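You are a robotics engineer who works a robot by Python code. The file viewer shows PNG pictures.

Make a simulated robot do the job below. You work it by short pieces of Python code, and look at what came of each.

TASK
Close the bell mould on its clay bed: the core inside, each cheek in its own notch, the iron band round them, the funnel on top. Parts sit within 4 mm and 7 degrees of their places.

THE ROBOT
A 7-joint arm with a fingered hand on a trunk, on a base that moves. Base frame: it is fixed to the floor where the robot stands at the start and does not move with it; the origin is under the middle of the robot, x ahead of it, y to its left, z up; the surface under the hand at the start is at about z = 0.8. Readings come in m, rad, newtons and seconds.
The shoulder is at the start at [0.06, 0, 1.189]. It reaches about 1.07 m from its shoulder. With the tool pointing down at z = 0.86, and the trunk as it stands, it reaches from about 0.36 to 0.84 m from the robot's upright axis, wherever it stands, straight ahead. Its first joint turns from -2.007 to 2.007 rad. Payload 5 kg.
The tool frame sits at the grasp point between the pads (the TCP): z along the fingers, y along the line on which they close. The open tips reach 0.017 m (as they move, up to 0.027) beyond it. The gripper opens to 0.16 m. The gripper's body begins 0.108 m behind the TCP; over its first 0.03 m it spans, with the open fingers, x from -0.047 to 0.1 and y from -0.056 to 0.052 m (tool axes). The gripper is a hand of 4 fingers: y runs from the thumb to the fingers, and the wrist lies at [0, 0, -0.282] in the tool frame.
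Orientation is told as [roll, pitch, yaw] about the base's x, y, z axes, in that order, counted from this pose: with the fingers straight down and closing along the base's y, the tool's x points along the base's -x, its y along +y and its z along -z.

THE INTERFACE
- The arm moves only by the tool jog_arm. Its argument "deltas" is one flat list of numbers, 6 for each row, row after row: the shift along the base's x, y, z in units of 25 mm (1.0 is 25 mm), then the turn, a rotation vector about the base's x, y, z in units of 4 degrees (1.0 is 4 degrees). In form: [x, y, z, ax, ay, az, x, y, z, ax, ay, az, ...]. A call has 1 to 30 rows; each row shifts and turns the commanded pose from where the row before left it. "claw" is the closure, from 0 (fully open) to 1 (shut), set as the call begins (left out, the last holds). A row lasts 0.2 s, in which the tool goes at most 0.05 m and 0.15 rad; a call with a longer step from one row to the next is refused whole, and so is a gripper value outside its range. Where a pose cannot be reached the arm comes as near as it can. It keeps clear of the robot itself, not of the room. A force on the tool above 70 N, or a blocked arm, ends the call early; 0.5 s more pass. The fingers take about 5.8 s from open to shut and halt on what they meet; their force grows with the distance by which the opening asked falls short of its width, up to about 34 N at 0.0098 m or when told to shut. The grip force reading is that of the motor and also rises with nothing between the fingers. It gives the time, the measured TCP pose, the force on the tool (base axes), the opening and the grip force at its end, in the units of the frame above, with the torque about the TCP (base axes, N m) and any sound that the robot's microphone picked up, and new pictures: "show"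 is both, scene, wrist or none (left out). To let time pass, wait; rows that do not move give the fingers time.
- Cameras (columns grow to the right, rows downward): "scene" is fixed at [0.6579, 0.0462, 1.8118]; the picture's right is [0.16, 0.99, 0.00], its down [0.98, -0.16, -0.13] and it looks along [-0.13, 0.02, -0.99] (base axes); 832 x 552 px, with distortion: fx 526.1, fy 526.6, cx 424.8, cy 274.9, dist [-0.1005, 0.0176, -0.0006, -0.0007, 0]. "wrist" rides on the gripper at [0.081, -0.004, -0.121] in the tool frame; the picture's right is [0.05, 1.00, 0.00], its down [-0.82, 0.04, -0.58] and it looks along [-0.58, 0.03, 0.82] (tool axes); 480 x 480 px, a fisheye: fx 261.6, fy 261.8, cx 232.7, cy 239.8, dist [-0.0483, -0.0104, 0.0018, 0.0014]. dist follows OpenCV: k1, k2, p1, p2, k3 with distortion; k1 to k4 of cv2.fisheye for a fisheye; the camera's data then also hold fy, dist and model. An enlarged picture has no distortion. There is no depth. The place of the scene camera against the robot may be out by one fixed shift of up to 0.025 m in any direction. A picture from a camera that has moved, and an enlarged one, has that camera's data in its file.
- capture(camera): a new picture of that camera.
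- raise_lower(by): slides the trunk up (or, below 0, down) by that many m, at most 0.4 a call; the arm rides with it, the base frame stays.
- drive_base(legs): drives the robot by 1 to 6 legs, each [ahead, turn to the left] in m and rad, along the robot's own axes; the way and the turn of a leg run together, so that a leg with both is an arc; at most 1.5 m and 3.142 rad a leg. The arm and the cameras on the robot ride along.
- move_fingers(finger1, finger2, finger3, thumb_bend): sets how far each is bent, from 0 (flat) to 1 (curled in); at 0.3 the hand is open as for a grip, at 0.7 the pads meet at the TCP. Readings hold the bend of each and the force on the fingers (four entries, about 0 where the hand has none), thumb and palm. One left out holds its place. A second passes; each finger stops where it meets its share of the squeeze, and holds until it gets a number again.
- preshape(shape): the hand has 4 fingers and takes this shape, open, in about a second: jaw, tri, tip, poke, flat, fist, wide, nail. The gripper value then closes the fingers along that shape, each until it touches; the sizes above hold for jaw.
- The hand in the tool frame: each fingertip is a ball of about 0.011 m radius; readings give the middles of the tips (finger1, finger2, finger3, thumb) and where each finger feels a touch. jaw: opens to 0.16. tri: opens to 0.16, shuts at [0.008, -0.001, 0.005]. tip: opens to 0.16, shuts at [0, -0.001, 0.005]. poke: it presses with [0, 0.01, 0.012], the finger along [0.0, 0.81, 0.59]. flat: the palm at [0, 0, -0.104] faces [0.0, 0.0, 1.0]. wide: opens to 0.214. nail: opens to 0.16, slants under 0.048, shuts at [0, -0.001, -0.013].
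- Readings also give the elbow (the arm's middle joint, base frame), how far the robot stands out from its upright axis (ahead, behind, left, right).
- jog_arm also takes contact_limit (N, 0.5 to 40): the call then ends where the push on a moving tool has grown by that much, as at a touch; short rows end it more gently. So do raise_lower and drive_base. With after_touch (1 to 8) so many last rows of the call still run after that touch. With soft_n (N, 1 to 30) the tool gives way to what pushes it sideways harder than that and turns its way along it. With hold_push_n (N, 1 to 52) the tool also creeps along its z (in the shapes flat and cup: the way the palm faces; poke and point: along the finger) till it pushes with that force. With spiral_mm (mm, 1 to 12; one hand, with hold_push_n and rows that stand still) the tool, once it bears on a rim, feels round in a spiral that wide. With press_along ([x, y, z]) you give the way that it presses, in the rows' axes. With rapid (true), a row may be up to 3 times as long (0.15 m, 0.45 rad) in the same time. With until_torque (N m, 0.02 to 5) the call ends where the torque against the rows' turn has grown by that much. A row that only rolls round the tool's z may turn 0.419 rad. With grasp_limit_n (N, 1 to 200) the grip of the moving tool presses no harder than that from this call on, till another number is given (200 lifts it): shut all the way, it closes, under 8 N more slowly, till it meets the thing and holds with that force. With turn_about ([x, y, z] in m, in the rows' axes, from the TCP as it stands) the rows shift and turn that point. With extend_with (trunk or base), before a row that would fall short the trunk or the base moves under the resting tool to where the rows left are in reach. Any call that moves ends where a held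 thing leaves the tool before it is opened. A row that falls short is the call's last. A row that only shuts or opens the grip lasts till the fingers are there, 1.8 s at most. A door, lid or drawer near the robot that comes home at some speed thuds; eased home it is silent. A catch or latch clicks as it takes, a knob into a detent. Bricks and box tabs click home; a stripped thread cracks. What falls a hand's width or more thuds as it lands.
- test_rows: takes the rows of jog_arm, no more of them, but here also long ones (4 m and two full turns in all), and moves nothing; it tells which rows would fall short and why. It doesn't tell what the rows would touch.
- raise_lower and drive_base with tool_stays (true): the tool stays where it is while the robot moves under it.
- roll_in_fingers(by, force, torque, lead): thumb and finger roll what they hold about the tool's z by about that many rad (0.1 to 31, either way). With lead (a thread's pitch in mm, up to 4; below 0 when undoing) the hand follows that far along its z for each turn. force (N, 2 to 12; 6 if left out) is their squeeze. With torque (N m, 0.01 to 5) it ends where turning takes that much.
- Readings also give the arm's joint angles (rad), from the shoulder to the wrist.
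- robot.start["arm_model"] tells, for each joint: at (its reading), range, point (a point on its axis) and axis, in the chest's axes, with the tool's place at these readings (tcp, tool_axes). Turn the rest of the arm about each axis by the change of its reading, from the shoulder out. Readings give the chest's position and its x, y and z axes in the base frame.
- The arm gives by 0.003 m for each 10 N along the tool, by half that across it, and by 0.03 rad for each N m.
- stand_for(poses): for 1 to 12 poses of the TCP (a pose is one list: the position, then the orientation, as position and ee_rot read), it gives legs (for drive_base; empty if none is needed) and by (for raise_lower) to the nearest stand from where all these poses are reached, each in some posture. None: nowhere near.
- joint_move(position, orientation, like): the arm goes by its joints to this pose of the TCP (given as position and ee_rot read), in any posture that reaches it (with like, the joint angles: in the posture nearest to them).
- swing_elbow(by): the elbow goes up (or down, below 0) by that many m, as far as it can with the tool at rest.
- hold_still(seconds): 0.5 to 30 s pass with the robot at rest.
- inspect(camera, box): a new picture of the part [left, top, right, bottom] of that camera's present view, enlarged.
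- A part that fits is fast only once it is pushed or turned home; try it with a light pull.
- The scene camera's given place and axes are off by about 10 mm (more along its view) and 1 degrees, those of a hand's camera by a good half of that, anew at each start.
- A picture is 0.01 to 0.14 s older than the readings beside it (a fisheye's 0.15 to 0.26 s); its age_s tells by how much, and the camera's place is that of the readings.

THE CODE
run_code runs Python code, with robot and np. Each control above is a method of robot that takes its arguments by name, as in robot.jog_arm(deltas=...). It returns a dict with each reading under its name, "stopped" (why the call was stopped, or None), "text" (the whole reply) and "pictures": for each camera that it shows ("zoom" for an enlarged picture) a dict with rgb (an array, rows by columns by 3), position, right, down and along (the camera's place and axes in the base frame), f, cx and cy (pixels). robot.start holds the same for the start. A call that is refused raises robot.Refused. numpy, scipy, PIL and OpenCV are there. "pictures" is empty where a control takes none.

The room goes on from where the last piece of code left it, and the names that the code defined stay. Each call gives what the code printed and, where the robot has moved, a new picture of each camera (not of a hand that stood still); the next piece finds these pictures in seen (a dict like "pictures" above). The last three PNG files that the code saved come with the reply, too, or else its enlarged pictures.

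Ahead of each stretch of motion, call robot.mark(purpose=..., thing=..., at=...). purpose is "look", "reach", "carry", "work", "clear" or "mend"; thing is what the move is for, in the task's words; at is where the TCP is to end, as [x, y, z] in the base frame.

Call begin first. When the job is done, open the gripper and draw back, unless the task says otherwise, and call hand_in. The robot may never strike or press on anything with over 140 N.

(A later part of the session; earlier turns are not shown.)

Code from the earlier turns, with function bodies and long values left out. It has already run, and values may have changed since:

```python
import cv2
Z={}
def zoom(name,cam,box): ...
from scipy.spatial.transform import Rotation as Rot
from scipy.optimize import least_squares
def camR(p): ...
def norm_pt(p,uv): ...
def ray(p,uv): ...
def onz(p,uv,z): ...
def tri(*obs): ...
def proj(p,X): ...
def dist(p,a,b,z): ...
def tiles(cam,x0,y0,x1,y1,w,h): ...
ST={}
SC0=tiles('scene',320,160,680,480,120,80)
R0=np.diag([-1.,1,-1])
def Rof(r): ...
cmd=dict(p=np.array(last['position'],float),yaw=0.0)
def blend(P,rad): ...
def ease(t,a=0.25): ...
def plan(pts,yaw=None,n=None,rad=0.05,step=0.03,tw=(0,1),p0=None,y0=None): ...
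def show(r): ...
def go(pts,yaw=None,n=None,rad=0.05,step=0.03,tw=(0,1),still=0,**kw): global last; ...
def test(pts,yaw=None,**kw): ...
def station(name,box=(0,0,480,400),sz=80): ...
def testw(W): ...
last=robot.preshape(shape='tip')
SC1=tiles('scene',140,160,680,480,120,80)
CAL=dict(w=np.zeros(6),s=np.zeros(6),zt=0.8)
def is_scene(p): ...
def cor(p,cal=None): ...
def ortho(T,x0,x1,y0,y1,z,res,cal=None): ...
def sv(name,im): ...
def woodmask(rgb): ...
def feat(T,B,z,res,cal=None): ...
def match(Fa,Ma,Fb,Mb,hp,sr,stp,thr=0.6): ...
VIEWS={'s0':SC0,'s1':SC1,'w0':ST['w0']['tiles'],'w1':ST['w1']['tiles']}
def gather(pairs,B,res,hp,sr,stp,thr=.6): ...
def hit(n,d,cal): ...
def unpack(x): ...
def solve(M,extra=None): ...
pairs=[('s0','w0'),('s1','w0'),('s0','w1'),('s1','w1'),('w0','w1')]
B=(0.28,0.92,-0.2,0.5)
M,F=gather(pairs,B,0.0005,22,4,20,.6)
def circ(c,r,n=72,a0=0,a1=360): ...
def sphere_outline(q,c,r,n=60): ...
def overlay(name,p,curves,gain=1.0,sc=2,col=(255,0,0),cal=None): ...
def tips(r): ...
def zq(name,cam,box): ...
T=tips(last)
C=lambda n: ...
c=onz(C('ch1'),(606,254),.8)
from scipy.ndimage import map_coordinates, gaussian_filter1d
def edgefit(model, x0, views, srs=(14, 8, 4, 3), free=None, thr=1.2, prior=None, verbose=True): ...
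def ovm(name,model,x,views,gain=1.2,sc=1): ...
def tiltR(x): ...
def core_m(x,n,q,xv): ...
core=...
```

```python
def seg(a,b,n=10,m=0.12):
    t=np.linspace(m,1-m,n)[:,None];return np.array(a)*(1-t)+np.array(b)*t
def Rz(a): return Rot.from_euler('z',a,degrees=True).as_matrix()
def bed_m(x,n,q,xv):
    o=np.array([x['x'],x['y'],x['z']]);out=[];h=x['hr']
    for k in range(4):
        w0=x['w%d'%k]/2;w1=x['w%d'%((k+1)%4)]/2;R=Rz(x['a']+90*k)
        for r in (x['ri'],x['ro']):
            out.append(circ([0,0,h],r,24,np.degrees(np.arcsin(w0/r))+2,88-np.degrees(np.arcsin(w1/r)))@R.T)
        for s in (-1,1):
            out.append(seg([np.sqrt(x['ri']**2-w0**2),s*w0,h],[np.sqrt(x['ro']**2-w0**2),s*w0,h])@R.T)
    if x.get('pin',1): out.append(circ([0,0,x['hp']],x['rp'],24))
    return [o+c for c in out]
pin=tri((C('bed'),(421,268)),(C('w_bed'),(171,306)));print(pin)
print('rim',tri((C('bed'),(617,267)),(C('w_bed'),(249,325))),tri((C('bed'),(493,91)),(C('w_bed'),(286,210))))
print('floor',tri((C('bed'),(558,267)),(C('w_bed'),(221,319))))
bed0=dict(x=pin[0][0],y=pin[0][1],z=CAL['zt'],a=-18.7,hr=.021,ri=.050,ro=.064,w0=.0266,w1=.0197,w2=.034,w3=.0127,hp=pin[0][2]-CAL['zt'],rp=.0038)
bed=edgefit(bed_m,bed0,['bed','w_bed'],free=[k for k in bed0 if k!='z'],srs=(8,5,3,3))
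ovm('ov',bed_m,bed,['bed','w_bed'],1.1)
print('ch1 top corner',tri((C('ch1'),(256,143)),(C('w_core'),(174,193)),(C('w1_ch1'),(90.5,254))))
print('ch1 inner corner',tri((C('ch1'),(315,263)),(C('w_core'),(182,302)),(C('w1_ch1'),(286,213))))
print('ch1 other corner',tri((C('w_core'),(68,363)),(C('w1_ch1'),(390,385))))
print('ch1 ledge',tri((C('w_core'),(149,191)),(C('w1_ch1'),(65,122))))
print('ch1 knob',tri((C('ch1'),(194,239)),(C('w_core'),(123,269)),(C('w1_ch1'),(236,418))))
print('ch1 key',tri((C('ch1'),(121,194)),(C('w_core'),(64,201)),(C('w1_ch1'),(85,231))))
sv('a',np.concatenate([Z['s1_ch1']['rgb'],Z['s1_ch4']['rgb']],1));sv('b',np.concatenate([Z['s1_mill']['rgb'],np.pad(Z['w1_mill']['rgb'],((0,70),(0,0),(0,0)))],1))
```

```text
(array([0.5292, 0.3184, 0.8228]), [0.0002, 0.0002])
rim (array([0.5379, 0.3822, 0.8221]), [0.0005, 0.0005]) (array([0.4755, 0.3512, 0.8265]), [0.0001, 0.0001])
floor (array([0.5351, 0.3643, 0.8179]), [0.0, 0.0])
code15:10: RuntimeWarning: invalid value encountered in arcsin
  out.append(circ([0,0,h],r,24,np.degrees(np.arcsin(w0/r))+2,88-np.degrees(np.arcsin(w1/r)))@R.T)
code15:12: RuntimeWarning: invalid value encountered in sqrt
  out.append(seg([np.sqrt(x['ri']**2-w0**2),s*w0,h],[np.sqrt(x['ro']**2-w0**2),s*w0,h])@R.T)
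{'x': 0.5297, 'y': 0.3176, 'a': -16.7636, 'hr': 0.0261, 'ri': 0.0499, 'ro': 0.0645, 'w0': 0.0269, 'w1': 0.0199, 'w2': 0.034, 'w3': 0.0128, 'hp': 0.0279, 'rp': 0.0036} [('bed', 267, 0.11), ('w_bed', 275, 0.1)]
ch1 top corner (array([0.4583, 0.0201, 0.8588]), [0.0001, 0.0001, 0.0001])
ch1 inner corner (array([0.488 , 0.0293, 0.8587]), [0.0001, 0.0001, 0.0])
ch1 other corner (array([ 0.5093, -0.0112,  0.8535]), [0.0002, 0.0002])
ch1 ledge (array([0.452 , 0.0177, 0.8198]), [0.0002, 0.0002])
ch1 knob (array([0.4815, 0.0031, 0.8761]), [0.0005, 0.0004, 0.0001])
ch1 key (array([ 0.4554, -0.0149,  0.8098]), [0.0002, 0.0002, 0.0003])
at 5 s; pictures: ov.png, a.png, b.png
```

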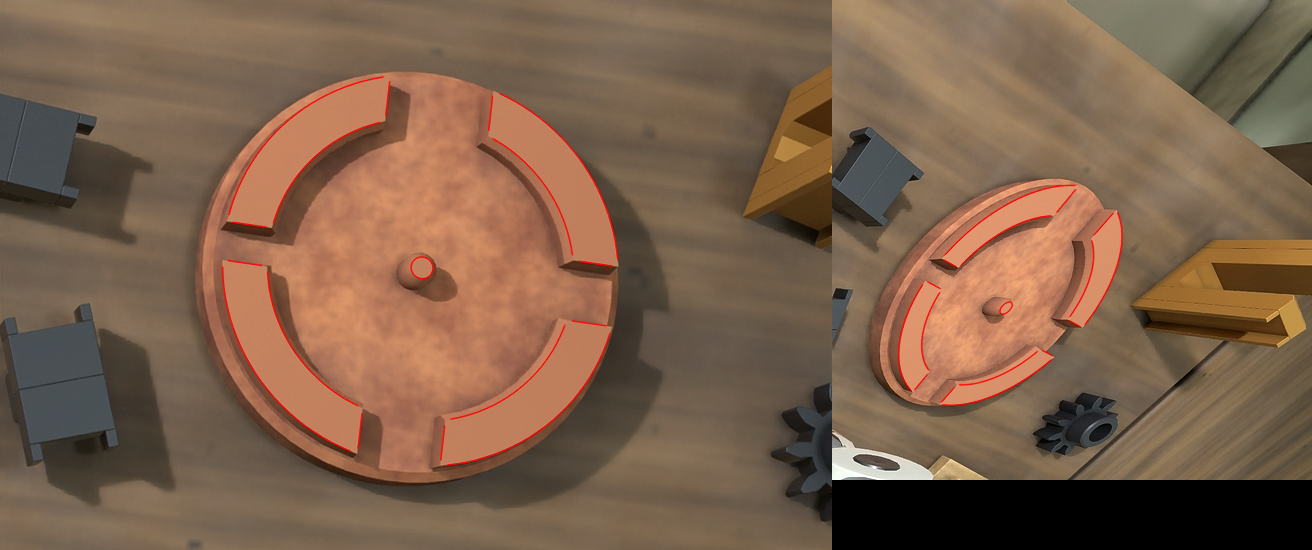

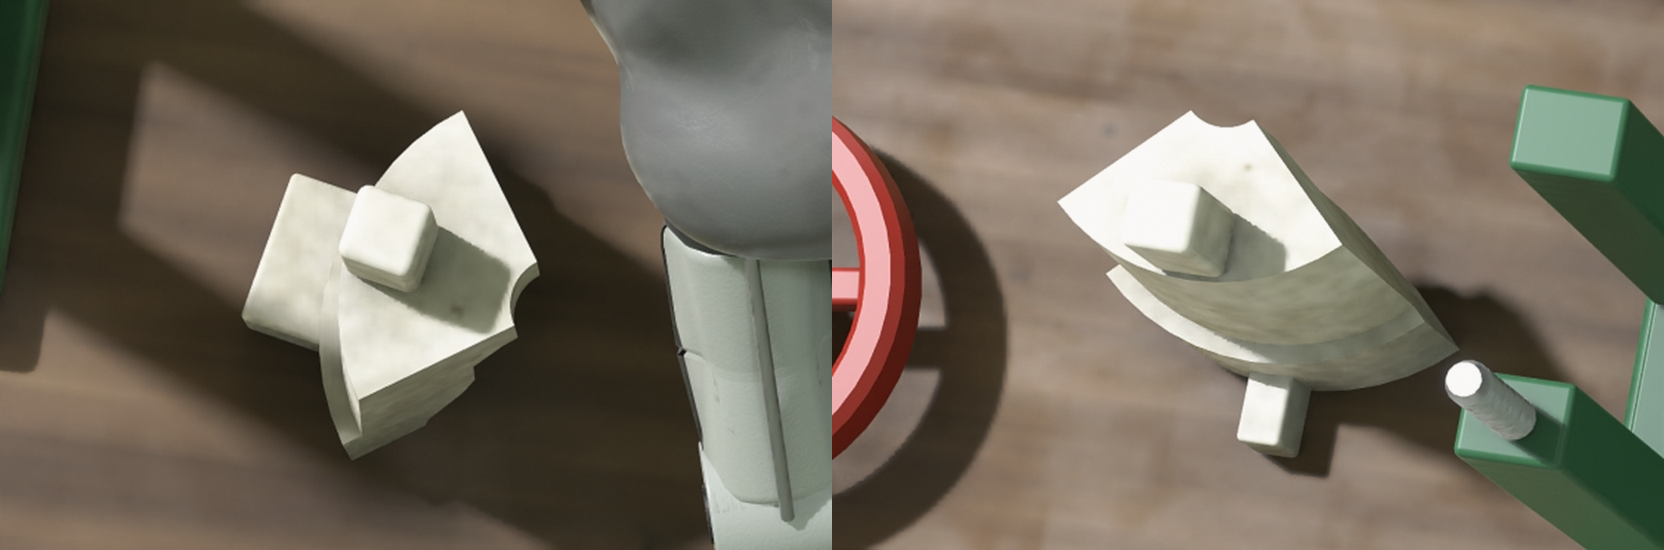

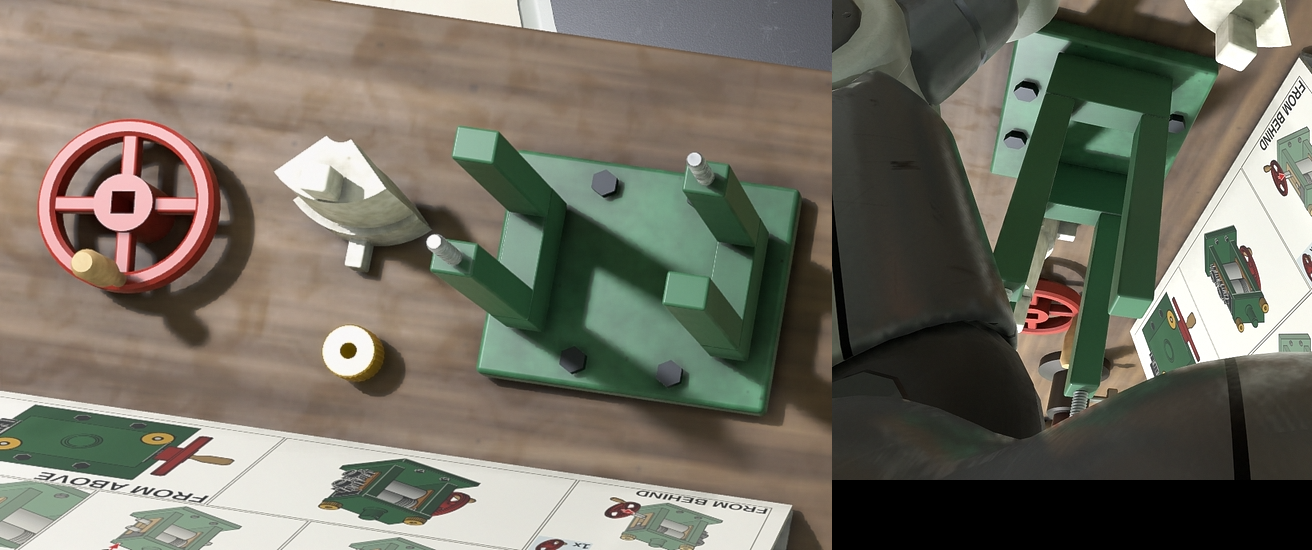

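```python
HE=[(robot.start,Z['w0']),(ST['w1']['r'],ST['w1']['full'])]
def he():
    t=np.mean([Rof(r).T@(p['position']-r['position']) for r,p in HE],0)
    R=Rot.from_matrix([Rof(r).T@camR(p) for r,p in HE]).mean().as_matrix();return t,R
def toolpose(p):
    t,R=he();Rt=camR(p)@R.T;return p['position']-Rt@t,Rt
def sync(add=True):
    p=robot.capture(camera='wrist')['pictures']['wrist'];Z['now']=p
    if add: HE.append(({k:v for k,v in last.items() if k!='pictures'},p))
    pos,Rt=toolpose(p);e=Rot.from_matrix(Rt@R0).as_euler('xyz',degrees=True)
    yaw=e[2]+360*round((cmd['yaw']-e[2])/360)
    print('cmd',cmd['p'],round(cmd['yaw'],2),'est',pos,e,'camintool',Rof(last).T@(p['position']-last['position']))
    cmd['p']=pos;cmd['yaw']=float(yaw);return pos,Rt
def zat(name,cam,X,sz):
    p=robot.capture(camera=cam)['pictures'][cam];u,v=proj(cor(p),X)[0];h,w=p['rgb'].shape[:2]
    sx=sz*(1.5 if cam=='scene' else 1)
    return zq(name,cam,[max(0,u-sx/2),max(0,v-sz/2),min(w,u+sx/2),min(h,v+sz/2)])
sync(False)
go([(0.4852,0.0986,0.88),(0.4852,0.0986,0.8325)],-90,n=7,rad=0.03,claw=0.7)
sync()
station('w2',box=(0,0,480,320));VIEWS['w2']=ST['w2']['tiles']
zq('w2_core','wrist',[165,150,315,300]);T=tips(last);q=C('w2_core')
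overlay('ov',Z['w2_core'],core_m(core,0,0,0)+[sphere_outline(q,T[1],.011),sphere_outline(q,T[3],.0125)],1.6);
```

```text
cmd [0.474 0.095 0.92 ] -90.0 est [0.4729 0.0947 0.9192] [ -0.0647   0.0825 -89.9244] camintool [ 0.0819 -0.0032 -0.12  ]
time_s: 6.5
position: [0.487, 0.0989, 0.8319]
ee_rot: [-0.001, 0.0, -1.57]
force: [0.0, 0.7, 0.4]
moment: [0.0, -0.02, -0.01]
opening: 0.048
gripper_force: 0.0
shape: tip
bend: [0.01, 0.58, 0.01, 0.58]
finger forces: [0.0, 0.1, 0.0, 0.1, 0.1, 0.0]
fingertips: [[0.0298, 0.1245, -0.0149], [-0.0004, 0.0338, 0.0054], [-0.03, 0.1257, -0.0147], [-0.0007, -0.0352, 0.0041]]
joint angles: [-0.274, 0.66, -0.052, 2.14, -0.003, 0.398, 0.038]
elbow: [0.319, 0.0709, 1.4691]
joints allow a turn about the tool's z of: [4.189, -3.84]
trunk travel left (down, up): [-0.798, 0.192]
robot x, y, heading: [0.0008, -0.0037, 0.001]
stands out: [0.626, 0.302, 0.345, 0.345]
chest position: [0.0004, 0.0006, 1.1881]
chest axes: [[1.0, 0.0, -0.0001], [0.0, 1.0, -0.0001], [0.0001, 0.0001, 1.0]]
cmd [0.4852 0.0986 0.8325] -90.0 est [0.4857 0.0988 0.8331] [ -0.1109  -0.0227 -89.941 ] camintool [ 0.0817 -0.005  -0.122 ]
cam in tool [ 0.0817 -0.005  -0.122 ] [-0.5773  0.0306  0.816 ] [0.0527 0.9986 0.    ]
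at 6 s; pictures: scene, wrist, ov.png
```

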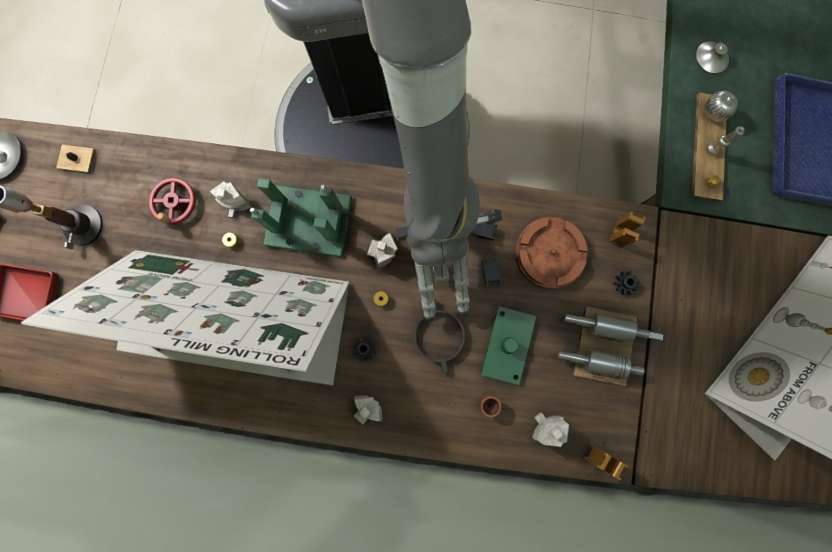

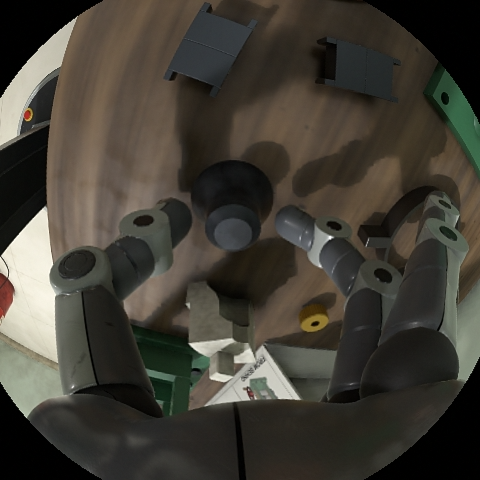

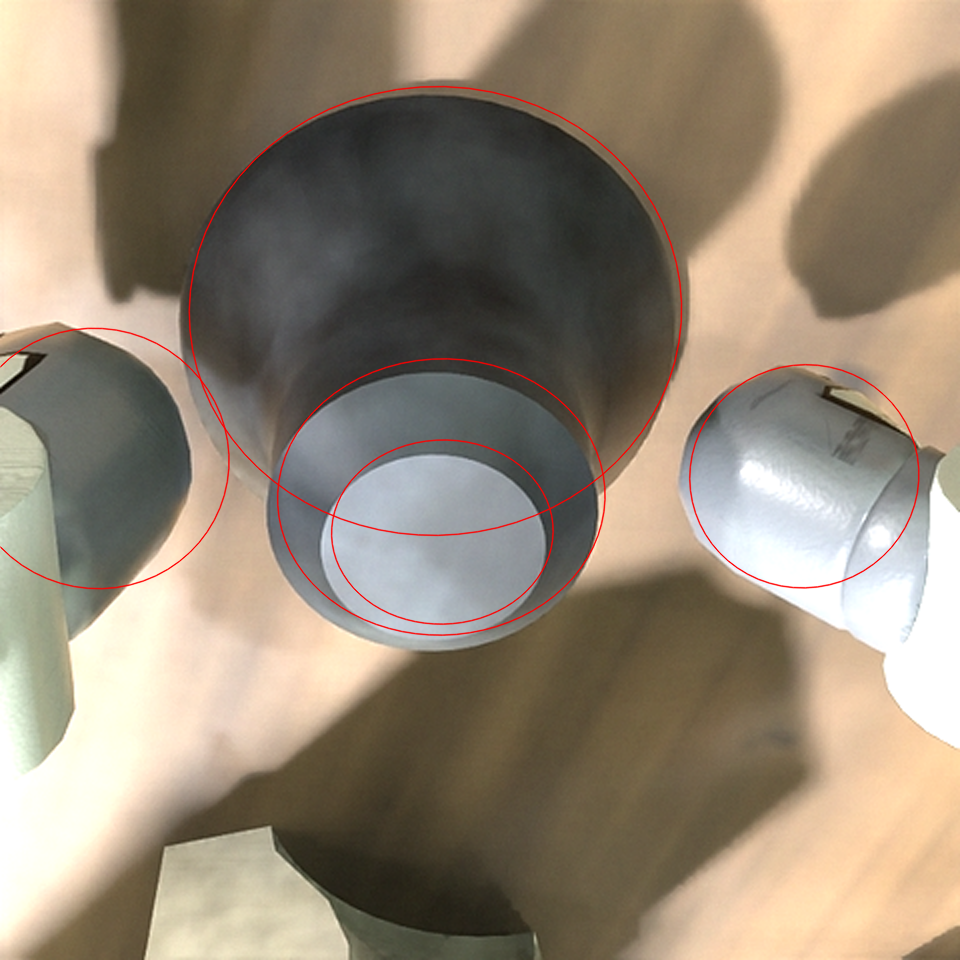

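```python
r=robot.capture(camera='wrist');print(r.keys());print(r['text'])
print([t['position'] for t in ST['w2']['tiles']][::6],Z['now']['position'],r['pictures']['wrist']['position'],seen['wrist']['position'])
print([t['position'] for t in ST['w1']['tiles']][::6],ST['w1']['full']['position'])
AM=robot.start['arm_model']
def fk(r):
    p=np.array(AM['tcp']);A=np.array(AM['tool_axes']).T
    for i in range(6,-1,-1):
        R=Rot.from_rotvec(np.array(AM['axis'][i])*(r['joint angles'][i]-AM['at'][i])).as_matrix();o=np.array(AM['point'][i])
        p=o+R@(p-o);A=R@A
    Cx=np.array(r['chest axes']).T
    return np.array(r['chest position'])+Cx@p,Rot.from_matrix(Cx@A@R0).as_euler('xyz',degrees=True)
for k in ST: print(k,fk(ST[k]['r']),ST[k]['r']['position'],toolpose(ST[k]['full'])[0])
pairs=[('s0','w0'),('s1','w0'),('s0','w1'),('s1','w1'),('w0','w1'),('s0','w2'),('w1','w2'),('w0','w2')]
M,F=gather(pairs,B,0.0005,22,8,20,.6)
def resect(n,M,verbose=True):
    # free 6-dof pose of view n against the scene views
    q=cor(VIEWS[n][0]);R=camR(q);o=q['position']
    D=[(hit(a,da,CAL),db,W) for (a,b),(da,db,W) in M.items() if b==n and a[0]=='s']
    X=np.concatenate([d[0] for d in D]);db=np.concatenate([d[1] for d in D]);W=np.concatenate([d[2] for d in D])
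    def f(x):
        Dd=db@(Rot.from_rotvec(x[3:]).as_matrix()@R).T;oo=o+x[:3]
        e=np.einsum('nij,nj->ni',W,X-(oo+Dd*((CAL['zt']-oo[2])/Dd[:,2])[:,None])[:,:2])/0.0003
        nn=np.linalg.norm(e,axis=1,keepdims=True)+1e-9
        return np.r_[(e/nn*np.sqrt(np.log1p(nn*nn/fs**2))*fs).ravel(),x[:3]/0.002,x[3:]/0.004]
    x=np.zeros(6)
    for fs in (10,3,.7):
        s=least_squares(f,x,x_scale=.01);x=s.x
    if verbose: print(n,len(X),'shift mm',x[:3]*1000,'rot deg',np.degrees(x[3:]),'sd',np.sqrt(np.diag(np.linalg.inv(s.jac.T@s.jac)))*1000)
    return x
for n in ('w0','w1','w2'): resect(n,M)
```

```text
dict_keys(['stopped', 'text', 'taken', 'pictures'])
taken
[array([0.4821, 0.1806, 0.9539]), array([0.4821, 0.1806, 0.9539]), array([0.4821, 0.1806, 0.9539]), array([0.4821, 0.1806, 0.9539])] [0.4821 0.1806 0.9539] [0.4821 0.1806 0.9539] [0.4821 0.1806 0.9539]
[array([0.4698, 0.1762, 1.0395]), array([0.4698, 0.1762, 1.0395]), array([0.4698, 0.1762, 1.0395]), array([0.4698, 0.1762, 1.0395]), array([0.4698, 0.1762, 1.0395])] [0.4698 0.1762 1.0395]
w0 (array([ 0.5894, -0.0382,  1.0752]), array([-0.0288, -0.0772,  0.0494])) [0.5892, -0.0386, 1.0767] [ 0.5894 -0.0381  1.0763]
w1 (array([0.4739, 0.0953, 0.9176]), array([ -0.1027,   0.0926, -89.831 ])) [0.4727, 0.0944, 0.9194] [0.4735 0.0947 0.9186]
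w2 (array([0.4864, 0.0995, 0.8309]), array([ -0.038 ,   0.0472, -89.8581])) [0.487, 0.0989, 0.8319] [0.4857 0.0988 0.8331]
w0 2144 shift mm [ 0.0996 -0.0424  0.0212] rot deg [ 0.008   0.0144 -0.0083] sd [0.0621 0.0524 0.0339 0.1133 0.1307 0.0502]
w1 863 shift mm [-0.133  -0.1673 -0.044 ] rot deg [ 0.0019 -0.0135  0.076 ] sd [0.044  0.0964 0.0469 0.322  0.131  0.1548]
w2 229 shift mm [ 0.8225 -0.2321 -2.2101] rot deg [0.0853 0.0438 0.0906] sd [0.095  0.1419 0.0609 0.8345 0.3601 0.3246]
at 6 s; pictures: none, as the robot has not moved
```

```python
CAL['v']={}
def vkey(p): return tuple(np.round(np.r_[p['position'],p['along']],5))
def cor(p,cal=None):
    cal=CAL if cal is None else cal
    sc=is_scene(p);d=cal['s'] if sc else cal['w']
    R=camR(p);o=np.array(p['position'],float)
    if not sc:
        v=cal['v'].get(vkey(p))
        if v is not None: o=o+v[:3];R=Rot.from_rotvec(v[3:]).as_matrix()@R
    q=dict(p);q['position']=o+R@d[:3];q['o_given']=o;q['R_given']=R
    q['right'],q['down'],q['along']=(R@Rot.from_rotvec(d[3:]).as_matrix()).T
    return q
TG=np.array([0.0813,-0.0038,-0.1208])
def toolpose(p,cal=None,RG=None):
    RG=he()[1] if RG is None else RG
    q=cor(p,cal);Rt=q['R_given']@RG.T;return q['o_given']-Rt@TG,Rt
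def solve(M,fss=(5,1.)):
    WV=sorted({k for p in M for k in p if k[0]=='w'});RG=he()[1]
    FK={n:fk(ST[n]['r']) for n in WV}
    def unp(x): return dict(w=x[:6],s=x[6:12],zt=x[12],fkb=x[13:16],v={**CAL['v'],**{vkey(VIEWS[n][0]):x[16+6*i:22+6*i] for i,n in enumerate(WV)}})
    def f(x):
        cal=unp(x);r=[]
        for (a,b),(da,db,W) in M.items():
            e=np.einsum('nij,nj->ni',W,hit(a,da,cal)-hit(b,db,cal))/0.0003*(1.79-0.798)/(cor(Z['s0'],cal)['position'][2]-cal['zt'])
            n=np.linalg.norm(e,axis=1,keepdims=True)+1e-9
            r.append(0.5*(e/n*np.sqrt(np.log1p(n*n/fs**2))*fs).ravel())
        r+=[x[:3]/0.005,x[3:6]/0.01,x[6:9]/0.02,x[9:12]/0.02,[(x[12]-0.8)/0.01],x[13:16]/0.002]
        for i,n in enumerate(WV):
            v=x[16+6*i:22+6*i];pos,Rt=toolpose(VIEWS[n][0],cal,RG);rd=ST[n]['r']
            r+=[v[:3]/0.0007,v[3:]/0.0013,(pos-rd['position'])/0.0007,Rot.from_matrix(Rt@Rof(rd).T).as_rotvec()/0.0015,(pos-FK[n][0]-cal['fkb'])/0.0007]
        # middle fingertip seen in w1
        pos,Rt=toolpose(Z['w1_f2'],cal,RG)
        r.append((proj(cor(Z['w1_f2'],cal),pos+Rt@[0,0.0468,0.0062])[0]-[144,211])/6)
        return np.concatenate(r)
    x=np.r_[CAL['w'],CAL['s'],CAL['zt'],CAL.get('fkb',np.zeros(3)),np.concatenate([CAL['v'].get(vkey(VIEWS[n][0]),np.zeros(6)) for n in WV])]
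    for fs in fss:
        s=least_squares(f,x,x_scale=0.01,max_nfev=15);x=s.x
    CAL.update(unp(x));sd=np.sqrt(np.diag(np.linalg.inv(s.jac.T@s.jac)))
    print('w',CAL['w'],'s',CAL['s'],'zt',CAL['zt'],'fkb',CAL['fkb'],'\nsd',sd[:13])
    for i,n in enumerate(WV): print(n,x[16+6*i:22+6*i]*1000,toolpose(VIEWS[n][0])[0])
    print({k:(len(v[0]),round(float(np.median(np.linalg.norm(hit(k[0],v[0],CAL)-hit(k[1],v[1],CAL),axis=1))*1000),2)) for k,v in M.items()})
solve(M)
M,F=gather(pairs,B,0.0005,22,4,20,.6);solve(M,(1.,))
core['z']=CAL['zt'];core=edgefit(core_m,core,['ch1','w_core2','w1_core','w2_core'],free=['x','y','h0','r0','h1','r1','h2','r2'],srs=(8,4,3))
bed['z']=CAL['zt'];bed=edgefit(bed_m,bed,['bed','w_bed'],free=[k for k in bed0 if k!='z'],srs=(8,5,3,3))
pos,Rt=toolpose(Z['w2_core']);print('core top in tool',Rt.T@(np.array([core['x'],core['y'],core['z']+core['h2']])-pos))
```

```text
w [-0.0028  0.0038  0.0007 -0.0042  0.0077  0.0112] s [-0.0042  0.0029  0.0279 -0.0084  0.0111 -0.0099] zt 0.7998135438541603 fkb [-0.0003 -0.0004  0.0014] 
sd [0.0007 0.0008 0.0015 0.0007 0.0041 0.0057 0.0012 0.0013 0.0025 0.0013 0.0015 0.0069 0.0014]
w0 [ 0.093  -0.331   0.058   0.4717 -0.167  -1.0827] [ 0.5891 -0.0384  1.0764]
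w1 [-0.3481 -0.1883  0.8206 -0.5261 -0.2225  0.4645] [0.4733 0.0949 0.9194]
w2 [ 0.5101 -0.2568 -0.9599  0.5664  0.5981  0.5484] [0.4862 0.0991 0.8321]
{('s0', 'w0'): (1142, 0.23), ('s1', 'w0'): (1002, 0.24), ('s0', 'w1'): (511, 0.24), ('s1', 'w1'): (352, 0.31), ('w0', 'w1'): (582, 0.41), ('s0', 'w2'): (229, 0.28), ('w1', 'w2'): (252, 0.2), ('w0', 'w2'): (215, 0.4)}
w [-0.0029  0.0038  0.0008 -0.0043  0.0079  0.0109] s [-0.0043  0.0031  0.028  -0.0083  0.0111 -0.0102] zt 0.7997748793034009 fkb [-0.0003 -0.0004  0.0014] 
sd [0.0007 0.0008 0.0015 0.0006 0.0041 0.0058 0.0012 0.0013 0.0025 0.0013 0.0015 0.007  0.0014]
w0 [ 0.1079 -0.3324  0.0615  0.4292 -0.0649 -1.0202] [ 0.5891 -0.0384  1.0764]
w1 [-0.3466 -0.1877  0.8224 -0.532  -0.2141  0.5447] [0.4733 0.0949 0.9194]
w2 [ 0.5003 -0.2493 -0.9654  0.4672  0.5494  0.4051] [0.4862 0.0991 0.8321]
{('s0', 'w0'): (1125, 0.22), ('s1', 'w0'): (981, 0.23), ('s0', 'w1'): (496, 0.23), ('s1', 'w1'): (346, 0.26), ('w0', 'w1'): (551, 0.36), ('s0', 'w2'): (264, 0.25), ('w1', 'w2'): (250, 0.16), ('w0', 'w2'): (264, 0.34)}
{'x': 0.4854, 'y': 0.099, 'h0': -0.0001, 'r0': 0.0276, 'h1': 0.036, 'r1': 0.0153, 'h2': 0.0411, 'r2': 0.01} [('ch1', 205, 0.43), ('w_core2', 206, 0.39), ('w1_core', 212, 0.13), ('w2_core', 200, 0.24)]
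{'x': 0.5312, 'y': 0.3167, 'a': -17.0633, 'hr': 0.0261, 'ri': 0.0497, 'ro': 0.0642, 'w0': 0.0268, 'w1': 0.0198, 'w2': 0.0338, 'w3': 0.0128, 'hp': 0.0279, 'rp': 0.0035} [('bed', 267, 0.11), ('w_bed', 274, 0.11)]
core top in tool [-0.0001 -0.0008 -0.0087]
at 6 s; pictures: none, as the robot has not moved
```

```python
def grip(claw,n=1,**kw):
    global last
    last=robot.jog_arm(deltas=[0.]*6*n,claw=claw,**kw);print(last['text']);return last
cmd['p']=toolpose(Z['w2_core'])[0];cmd['yaw']=-89.9
grip(1.0,grasp_limit_n=10)
zq('g_core','wrist',[165,150,315,300])
g=edgefit(core_m,dict(core,ax=0,ay=0),['g_core'],free=['x','y','z','ax','ay'])
ovm('ov',core_m,g,['g_core'],1.6,2)
```

```text
time_s: 8.2
position: [0.4869, 0.0989, 0.8315]
ee_rot: [-0.001, 0.0, -1.57]
force: [-1.2, -0.5, 0.3]
mean force: [-0.12, -0.16, 0.2]
moment: [0.0, -0.02, -0.01]
opening: 0.0273
gripper_force: 9.9
shape: tip
bend: [0.11, 0.64, 0.12, 0.63]
finger forces: [0.1, 8.3, 0.0, 0.0, 8.7, 0.0]
fingertips: [[0.0298, 0.1132, -0.0056], [0.0, 0.0241, 0.0064], [-0.0301, 0.1131, -0.0059], [-0.0001, -0.026, 0.0042]]
touch: [-, [0.0012, 0.0154, 0.0056], -, [-0.0008, -0.0163, 0.0036]]
joint angles: [-0.274, 0.66, -0.052, 2.14, -0.003, 0.398, 0.038]
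elbow: [0.319, 0.0709, 1.4691]
joints allow a turn about the tool's z of: [4.189, -3.84]
trunk travel left (down, up): [-0.798, 0.192]
robot x, y, heading: [0.0008, -0.0037, 0.001]
stands out: [0.614, 0.302, 0.345, 0.345]
chest position: [0.0004, 0.0006, 1.1881]
chest axes: [[1.0, 0.0, -0.0001], [0.0, 1.0, -0.0001], [0.0001, 0.0001, 1.0]]
{'x': 0.4852, 'y': 0.0991, 'z': 0.8011, 'ax': -0.0033, 'ay': 0.105} [('g_core', 188, 0.08)]
at 8 s; pictures: scene, wrist, ov.png
```

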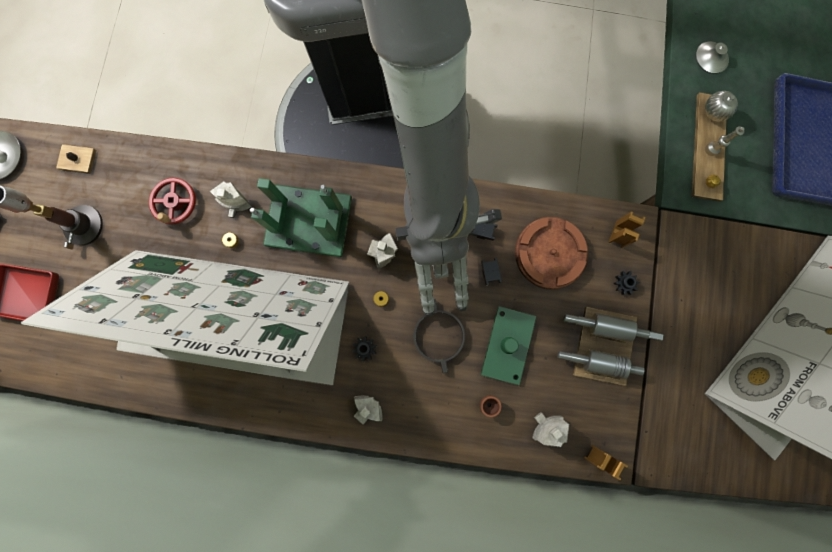

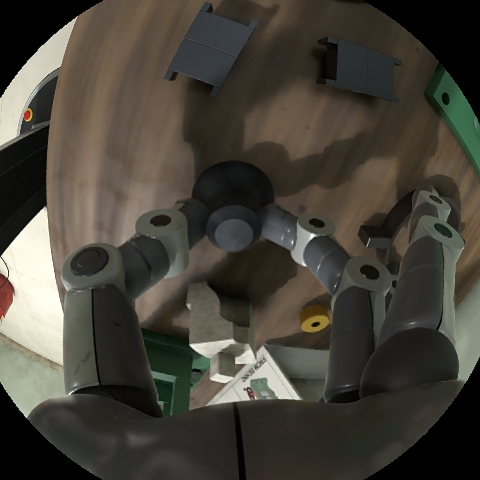

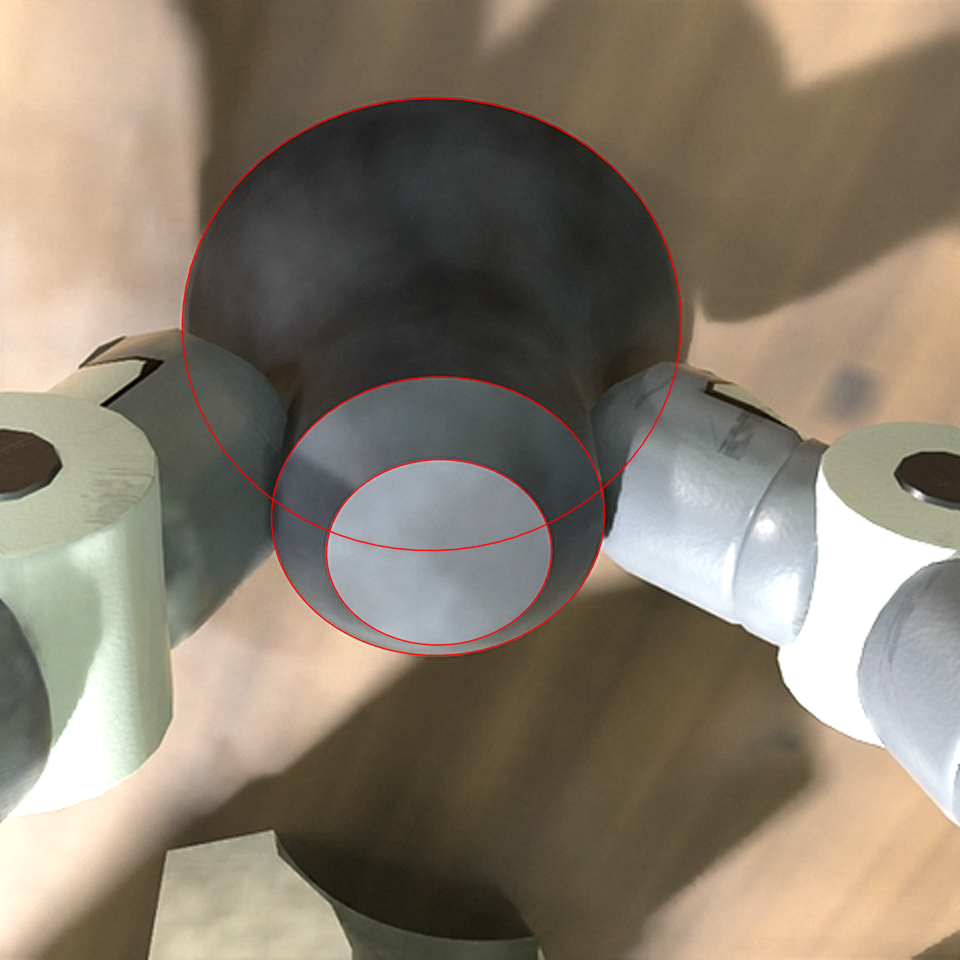

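```python
off=cmd['p'][:2]-[g['x'],g['y']]
tx,ty=np.array([bed['x'],bed['y']])+off
robot.mark(purpose='carry',thing='core',at=[float(tx),float(ty),0.846])
p=cmd['p']
go([(p[0],p[1],0.905),(tx,ty,0.905),(tx,ty,0.869)],n=16,rad=[0.045,0.03],still=1)
station('w3',box=(0,0,480,400));VIEWS['w3']=ST['w3']['tiles']
zq('w3_core','wrist',[165,150,315,300]);zq('w3_bed','wrist',[130,70,340,280])
g=edgefit(core_m,dict(core,x=bed['x'],y=bed['y'],z=0.837,ax=0,ay=0),['w3_core'],free=['x','y','z','ax','ay'])
b3=edgefit(bed_m,dict(bed,pin=0),['w3_bed'],free=['x','y','z','a'],srs=(8,5,3,3))
overlay('ov',Z['w3_bed'],core_m(g,0,0,0)+bed_m(b3,0,0,0),1.2);
```

```text
time_s: 11.8
position: [0.531, 0.318, 0.8695]
ee_rot: [-0.003, 0.0, -1.57]
force: [-0.6, 0.2, -3.2]
moment: [0.0, 0.01, 0.05]
opening: 0.0268
gripper_force: 10.6
shape: tip
bend: [0.19, 0.64, 0.19, 0.63]
finger forces: [0.1, 8.4, 0.0, 0.0, 8.4, 0.0]
fingertips: [[0.0298, 0.1016, 0.0019], [0.0, 0.0241, 0.0064], [-0.0299, 0.101, 0.0021], [-0.0001, -0.026, 0.0042]]
touch: [-, [0.0006, 0.0148, 0.0064], -, [-0.0007, -0.0154, 0.0043]]
joint angles: [-0.646, 0.771, -0.07, 1.717, -0.117, 0.761, 0.332]
elbow: [0.3, 0.1781, 1.438]
joints allow a turn about the tool's z of: [3.84, -4.014]
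trunk travel left (down, up): [-0.798, 0.192]
robot x, y, heading: [0.0008, -0.0037, 0.001]
stands out: [0.648, 0.302, 0.424, 0.345]
chest position: [0.0007, 0.0009, 1.1881]
chest axes: [[1.0, 0.0, -0.0003], [0.0, 1.0, -0.0003], [0.0003, 0.0003, 1.0]]
cam in tool [ 0.0807 -0.0046 -0.1205] [-0.5771  0.033   0.816 ] [ 0.053   0.9986 -0.0029]
{'x': 0.5302, 'y': 0.3172, 'z': 0.8373, 'ax': -0.0331, 'ay': 0.0298} [('w3_core', 191, 0.09)]
{'x': 0.5315, 'y': 0.3156, 'z': 0.7974, 'a': -17.0941} [('w3_bed', 228, 0.13)]
at 12 s; pictures: scene, wrist, ov.png
```

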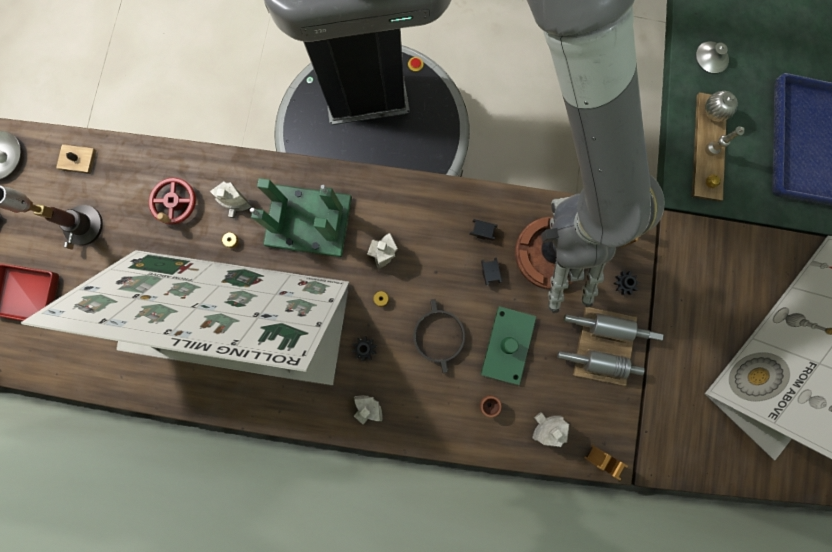

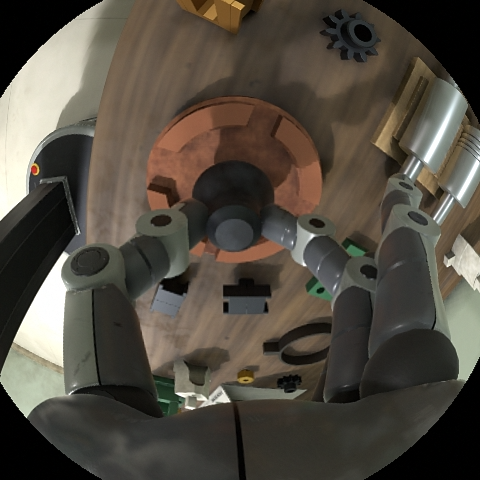

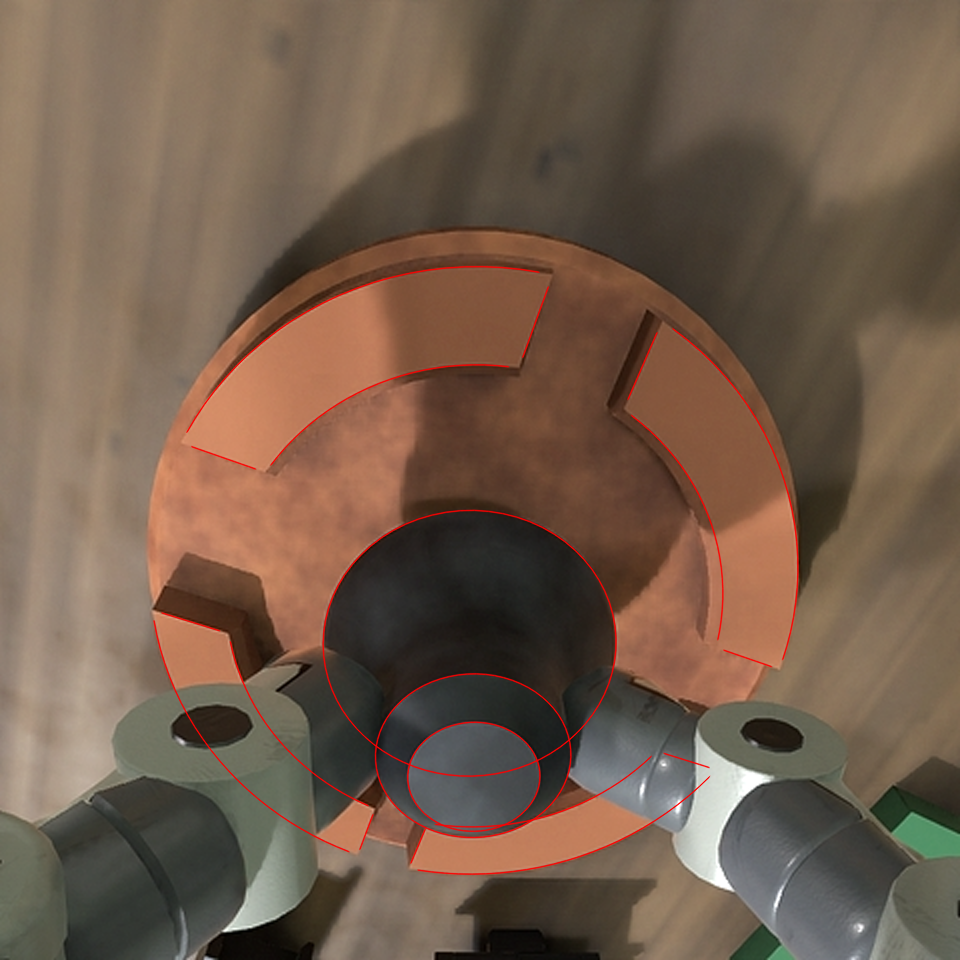

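```python
def addview(n,others,Bx=None,sr=8):
    Mn,_=gather([(o,n) for o in others],Bx or B,0.0005,22,sr,22,.6);M.update(Mn);solve(M,(3,1.))
B=(0.28,0.98,-0.2,0.56)
addview('w3',['s0','s1','w0','w1'])
bed['z']=CAL['zt'];bed=edgefit(bed_m,dict(bed,pin=0),['bed','w_bed','w3_bed'],free=[k for k in bed0 if k not in('z','hp','rp')],srs=(8,5,3,3))
core['z']=CAL['zt'];core=edgefit(core_m,core,['ch1','w_core2','w1_core','w2_core'],free=['x','y','h0','r0','h1','r1','h2','r2'],srs=(8,4,3))
g=edgefit(core_m,dict(core,x=bed['x'],y=bed['y'],z=0.838,ax=0,ay=0),['w3_core'],free=['x','y','z','ax','ay'])
b3=edgefit(bed_m,dict(bed,pin=0),['w3_bed'],free=['x','y','z','a'],srs=(8,5,3,3))
def disc_m(x,n,q,xv): return [circ([bed['x'],bed['y'],CAL['zt']+x['h']],x['r'],120)]
disc=edgefit(disc_m,dict(h=0.014,r=0.0685),['bed','w_bed','w3_bed'],srs=(5,3,3))
ovm('ov',disc_m,disc,['bed','w_bed','w3_bed'])
print(toolpose(Z['w3_bed'])[0],cmd)
```

```text
w [-0.0025  0.0035  0.     -0.0046  0.0052  0.0142] s [-0.0039  0.0024  0.0278 -0.0087  0.0107 -0.0057] zt 0.7996902833620437 fkb [-0.0006 -0.0005  0.0012] 
sd [0.0005 0.0007 0.0012 0.0005 0.0013 0.0017 0.0009 0.0011 0.002  0.0011 0.001  0.002  0.0013]
w0 [-0.034  -0.3519 -0.3533  0.3806  0.2201 -1.2689] [ 0.589  -0.0384  1.076 ]
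w1 [-0.4686 -0.3764  0.301  -0.4663 -0.5333  0.3024] [0.4732 0.0947 0.9189]
w2 [ 0.4133 -0.5287 -1.4844  0.573   0.2993  0.1735] [0.4861 0.0988 0.8316]
w3 [ 0.6853  0.8231  1.6209 -0.2991  1.2407  0.557 ] [0.5311 0.3182 0.8708]
{('s0', 'w0'): (1125, 0.22), ('s1', 'w0'): (981, 0.23), ('s0', 'w1'): (496, 0.23), ('s1', 'w1'): (346, 0.26), ('w0', 'w1'): (551, 0.38), ('s0', 'w2'): (264, 0.26), ('w1', 'w2'): (250, 0.17), ('w0', 'w2'): (264, 0.34), ('s0', 'w3'): (279, 0.38), ('s1', 'w3'): (273, 0.39), ('w0', 'w3'): (266, 0.48), ('w1', 'w3'): (163, 0.32)}
{'x': 0.532, 'y': 0.3169, 'a': -17.308, 'hr': 0.0259, 'ri': 0.0497, 'ro': 0.0642, 'w0': 0.0268, 'w1': 0.0198, 'w2': 0.0339, 'w3': 0.0128} [('bed', 243, 0.11), ('w_bed', 257, 0.13), ('w3_bed', 229, 0.15)]
{'x': 0.4853, 'y': 0.0993, 'h0': -0.0, 'r0': 0.0276, 'h1': 0.036, 'r1': 0.0153, 'h2': 0.0411, 'r2': 0.01} [('ch1', 205, 0.42), ('w_core2', 206, 0.35), ('w1_core', 212, 0.14), ('w2_core', 200, 0.2)]
{'x': 0.5307, 'y': 0.3186, 'z': 0.8394, 'ax': -0.061, 'ay': 0.1279} [('w3_core', 191, 0.09)]
{'x': 0.5319, 'y': 0.3169, 'z': 0.7997, 'a': -17.2887} [('w3_bed', 228, 0.12)]
{'h': 0.013, 'r': 0.0683} [('bed', 120, 0.22), ('w_bed', 90, 0.1), ('w3_bed', 89, 0.21)]
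[0.5311 0.3182 0.8708] {'p': array([0.5322, 0.3167, 0.869 ]), 'yaw': -89.9}
at 12 s; pictures: ov.png
```

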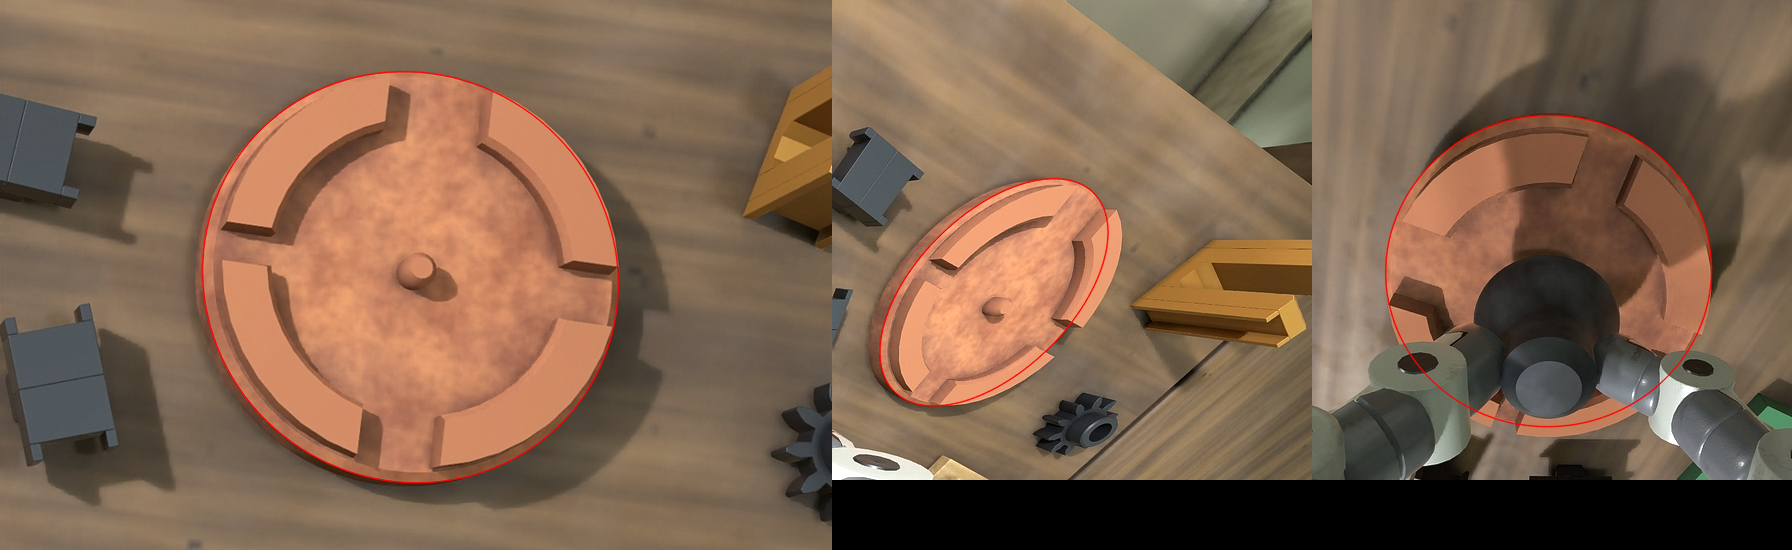

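```python
cmd['p']=toolpose(Z['w3_bed'])[0];p=cmd['p'].copy()
d=np.array([b3['x']-g['x'],b3['y']-g['y'],0])
go([p+d+[0,0,-0.006],p+d+[0,0,-0.027]],n=7,rad=0.003,contact_limit=7,still=2)
zq('w4_core','wrist',[165,150,315,300]);zq('w4_bed','wrist',[115,70,355,310])
g=edgefit(core_m,dict(core,x=bed['x'],y=bed['y'],z=0.8135,ax=0,ay=0),['w4_core'],free=['x','y','z','ax','ay'])
b4=edgefit(bed_m,dict(bed,pin=0),['w4_bed'],free=['x','y','z','a'],srs=(8,5,3,3))
overlay('ov',Z['w4_bed'],core_m(g,0,0,0)+bed_m(b4,0,0,0),1.2);
```

```text
time_s: 13.8
position: [0.5317, 0.3164, 0.847]
ee_rot: [-0.001, 0.0, -1.57]
force: [-0.9, 0.1, -0.1]
moment: [0.04, -0.03, 0.01]
opening: 0.0273
gripper_force: 10.1
shape: tip
bend: [0.19, 0.64, 0.19, 0.63]
finger forces: [0.0, 8.8, 0.0, 0.0, 9.5, 0.0]
fingertips: [[0.0298, 0.1016, 0.0019], [0.0, 0.0241, 0.0064], [-0.0299, 0.101, 0.0021], [-0.0001, -0.026, 0.0042]]
touch: [-, [0.0007, 0.0147, 0.0058], -, [-0.0005, -0.0156, 0.0041]]
joint angles: [-0.637, 0.813, -0.065, 1.709, -0.103, 0.721, 0.337]
elbow: [0.3092, 0.1808, 1.4269]
joints allow a turn about the tool's z of: [3.84, -4.014]
trunk travel left (down, up): [-0.798, 0.192]
robot x, y, heading: [0.0008, -0.0037, 0.001]
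stands out: [0.65, 0.302, 0.422, 0.345]
chest position: [0.0004, 0.0007, 1.1881]
chest axes: [[1.0, 0.0, -0.0001], [0.0, 1.0, -0.0002], [0.0001, 0.0002, 1.0]]
stopped in row 8: the force on the tool changed by as much as was asked; the commanded pose now lies on the row's line, as far along as the tool got
{'x': 0.5333, 'y': 0.3161, 'z': 0.8169, 'ax': 0.0949, 'ay': -0.0427} [('w4_core', 189, 0.09)]
{'x': 0.5326, 'y': 0.3162, 'z': 0.8009, 'a': -17.3282} [('w4_bed', 235, 0.11)]
at 14 s; pictures: scene, wrist, ov.png
```

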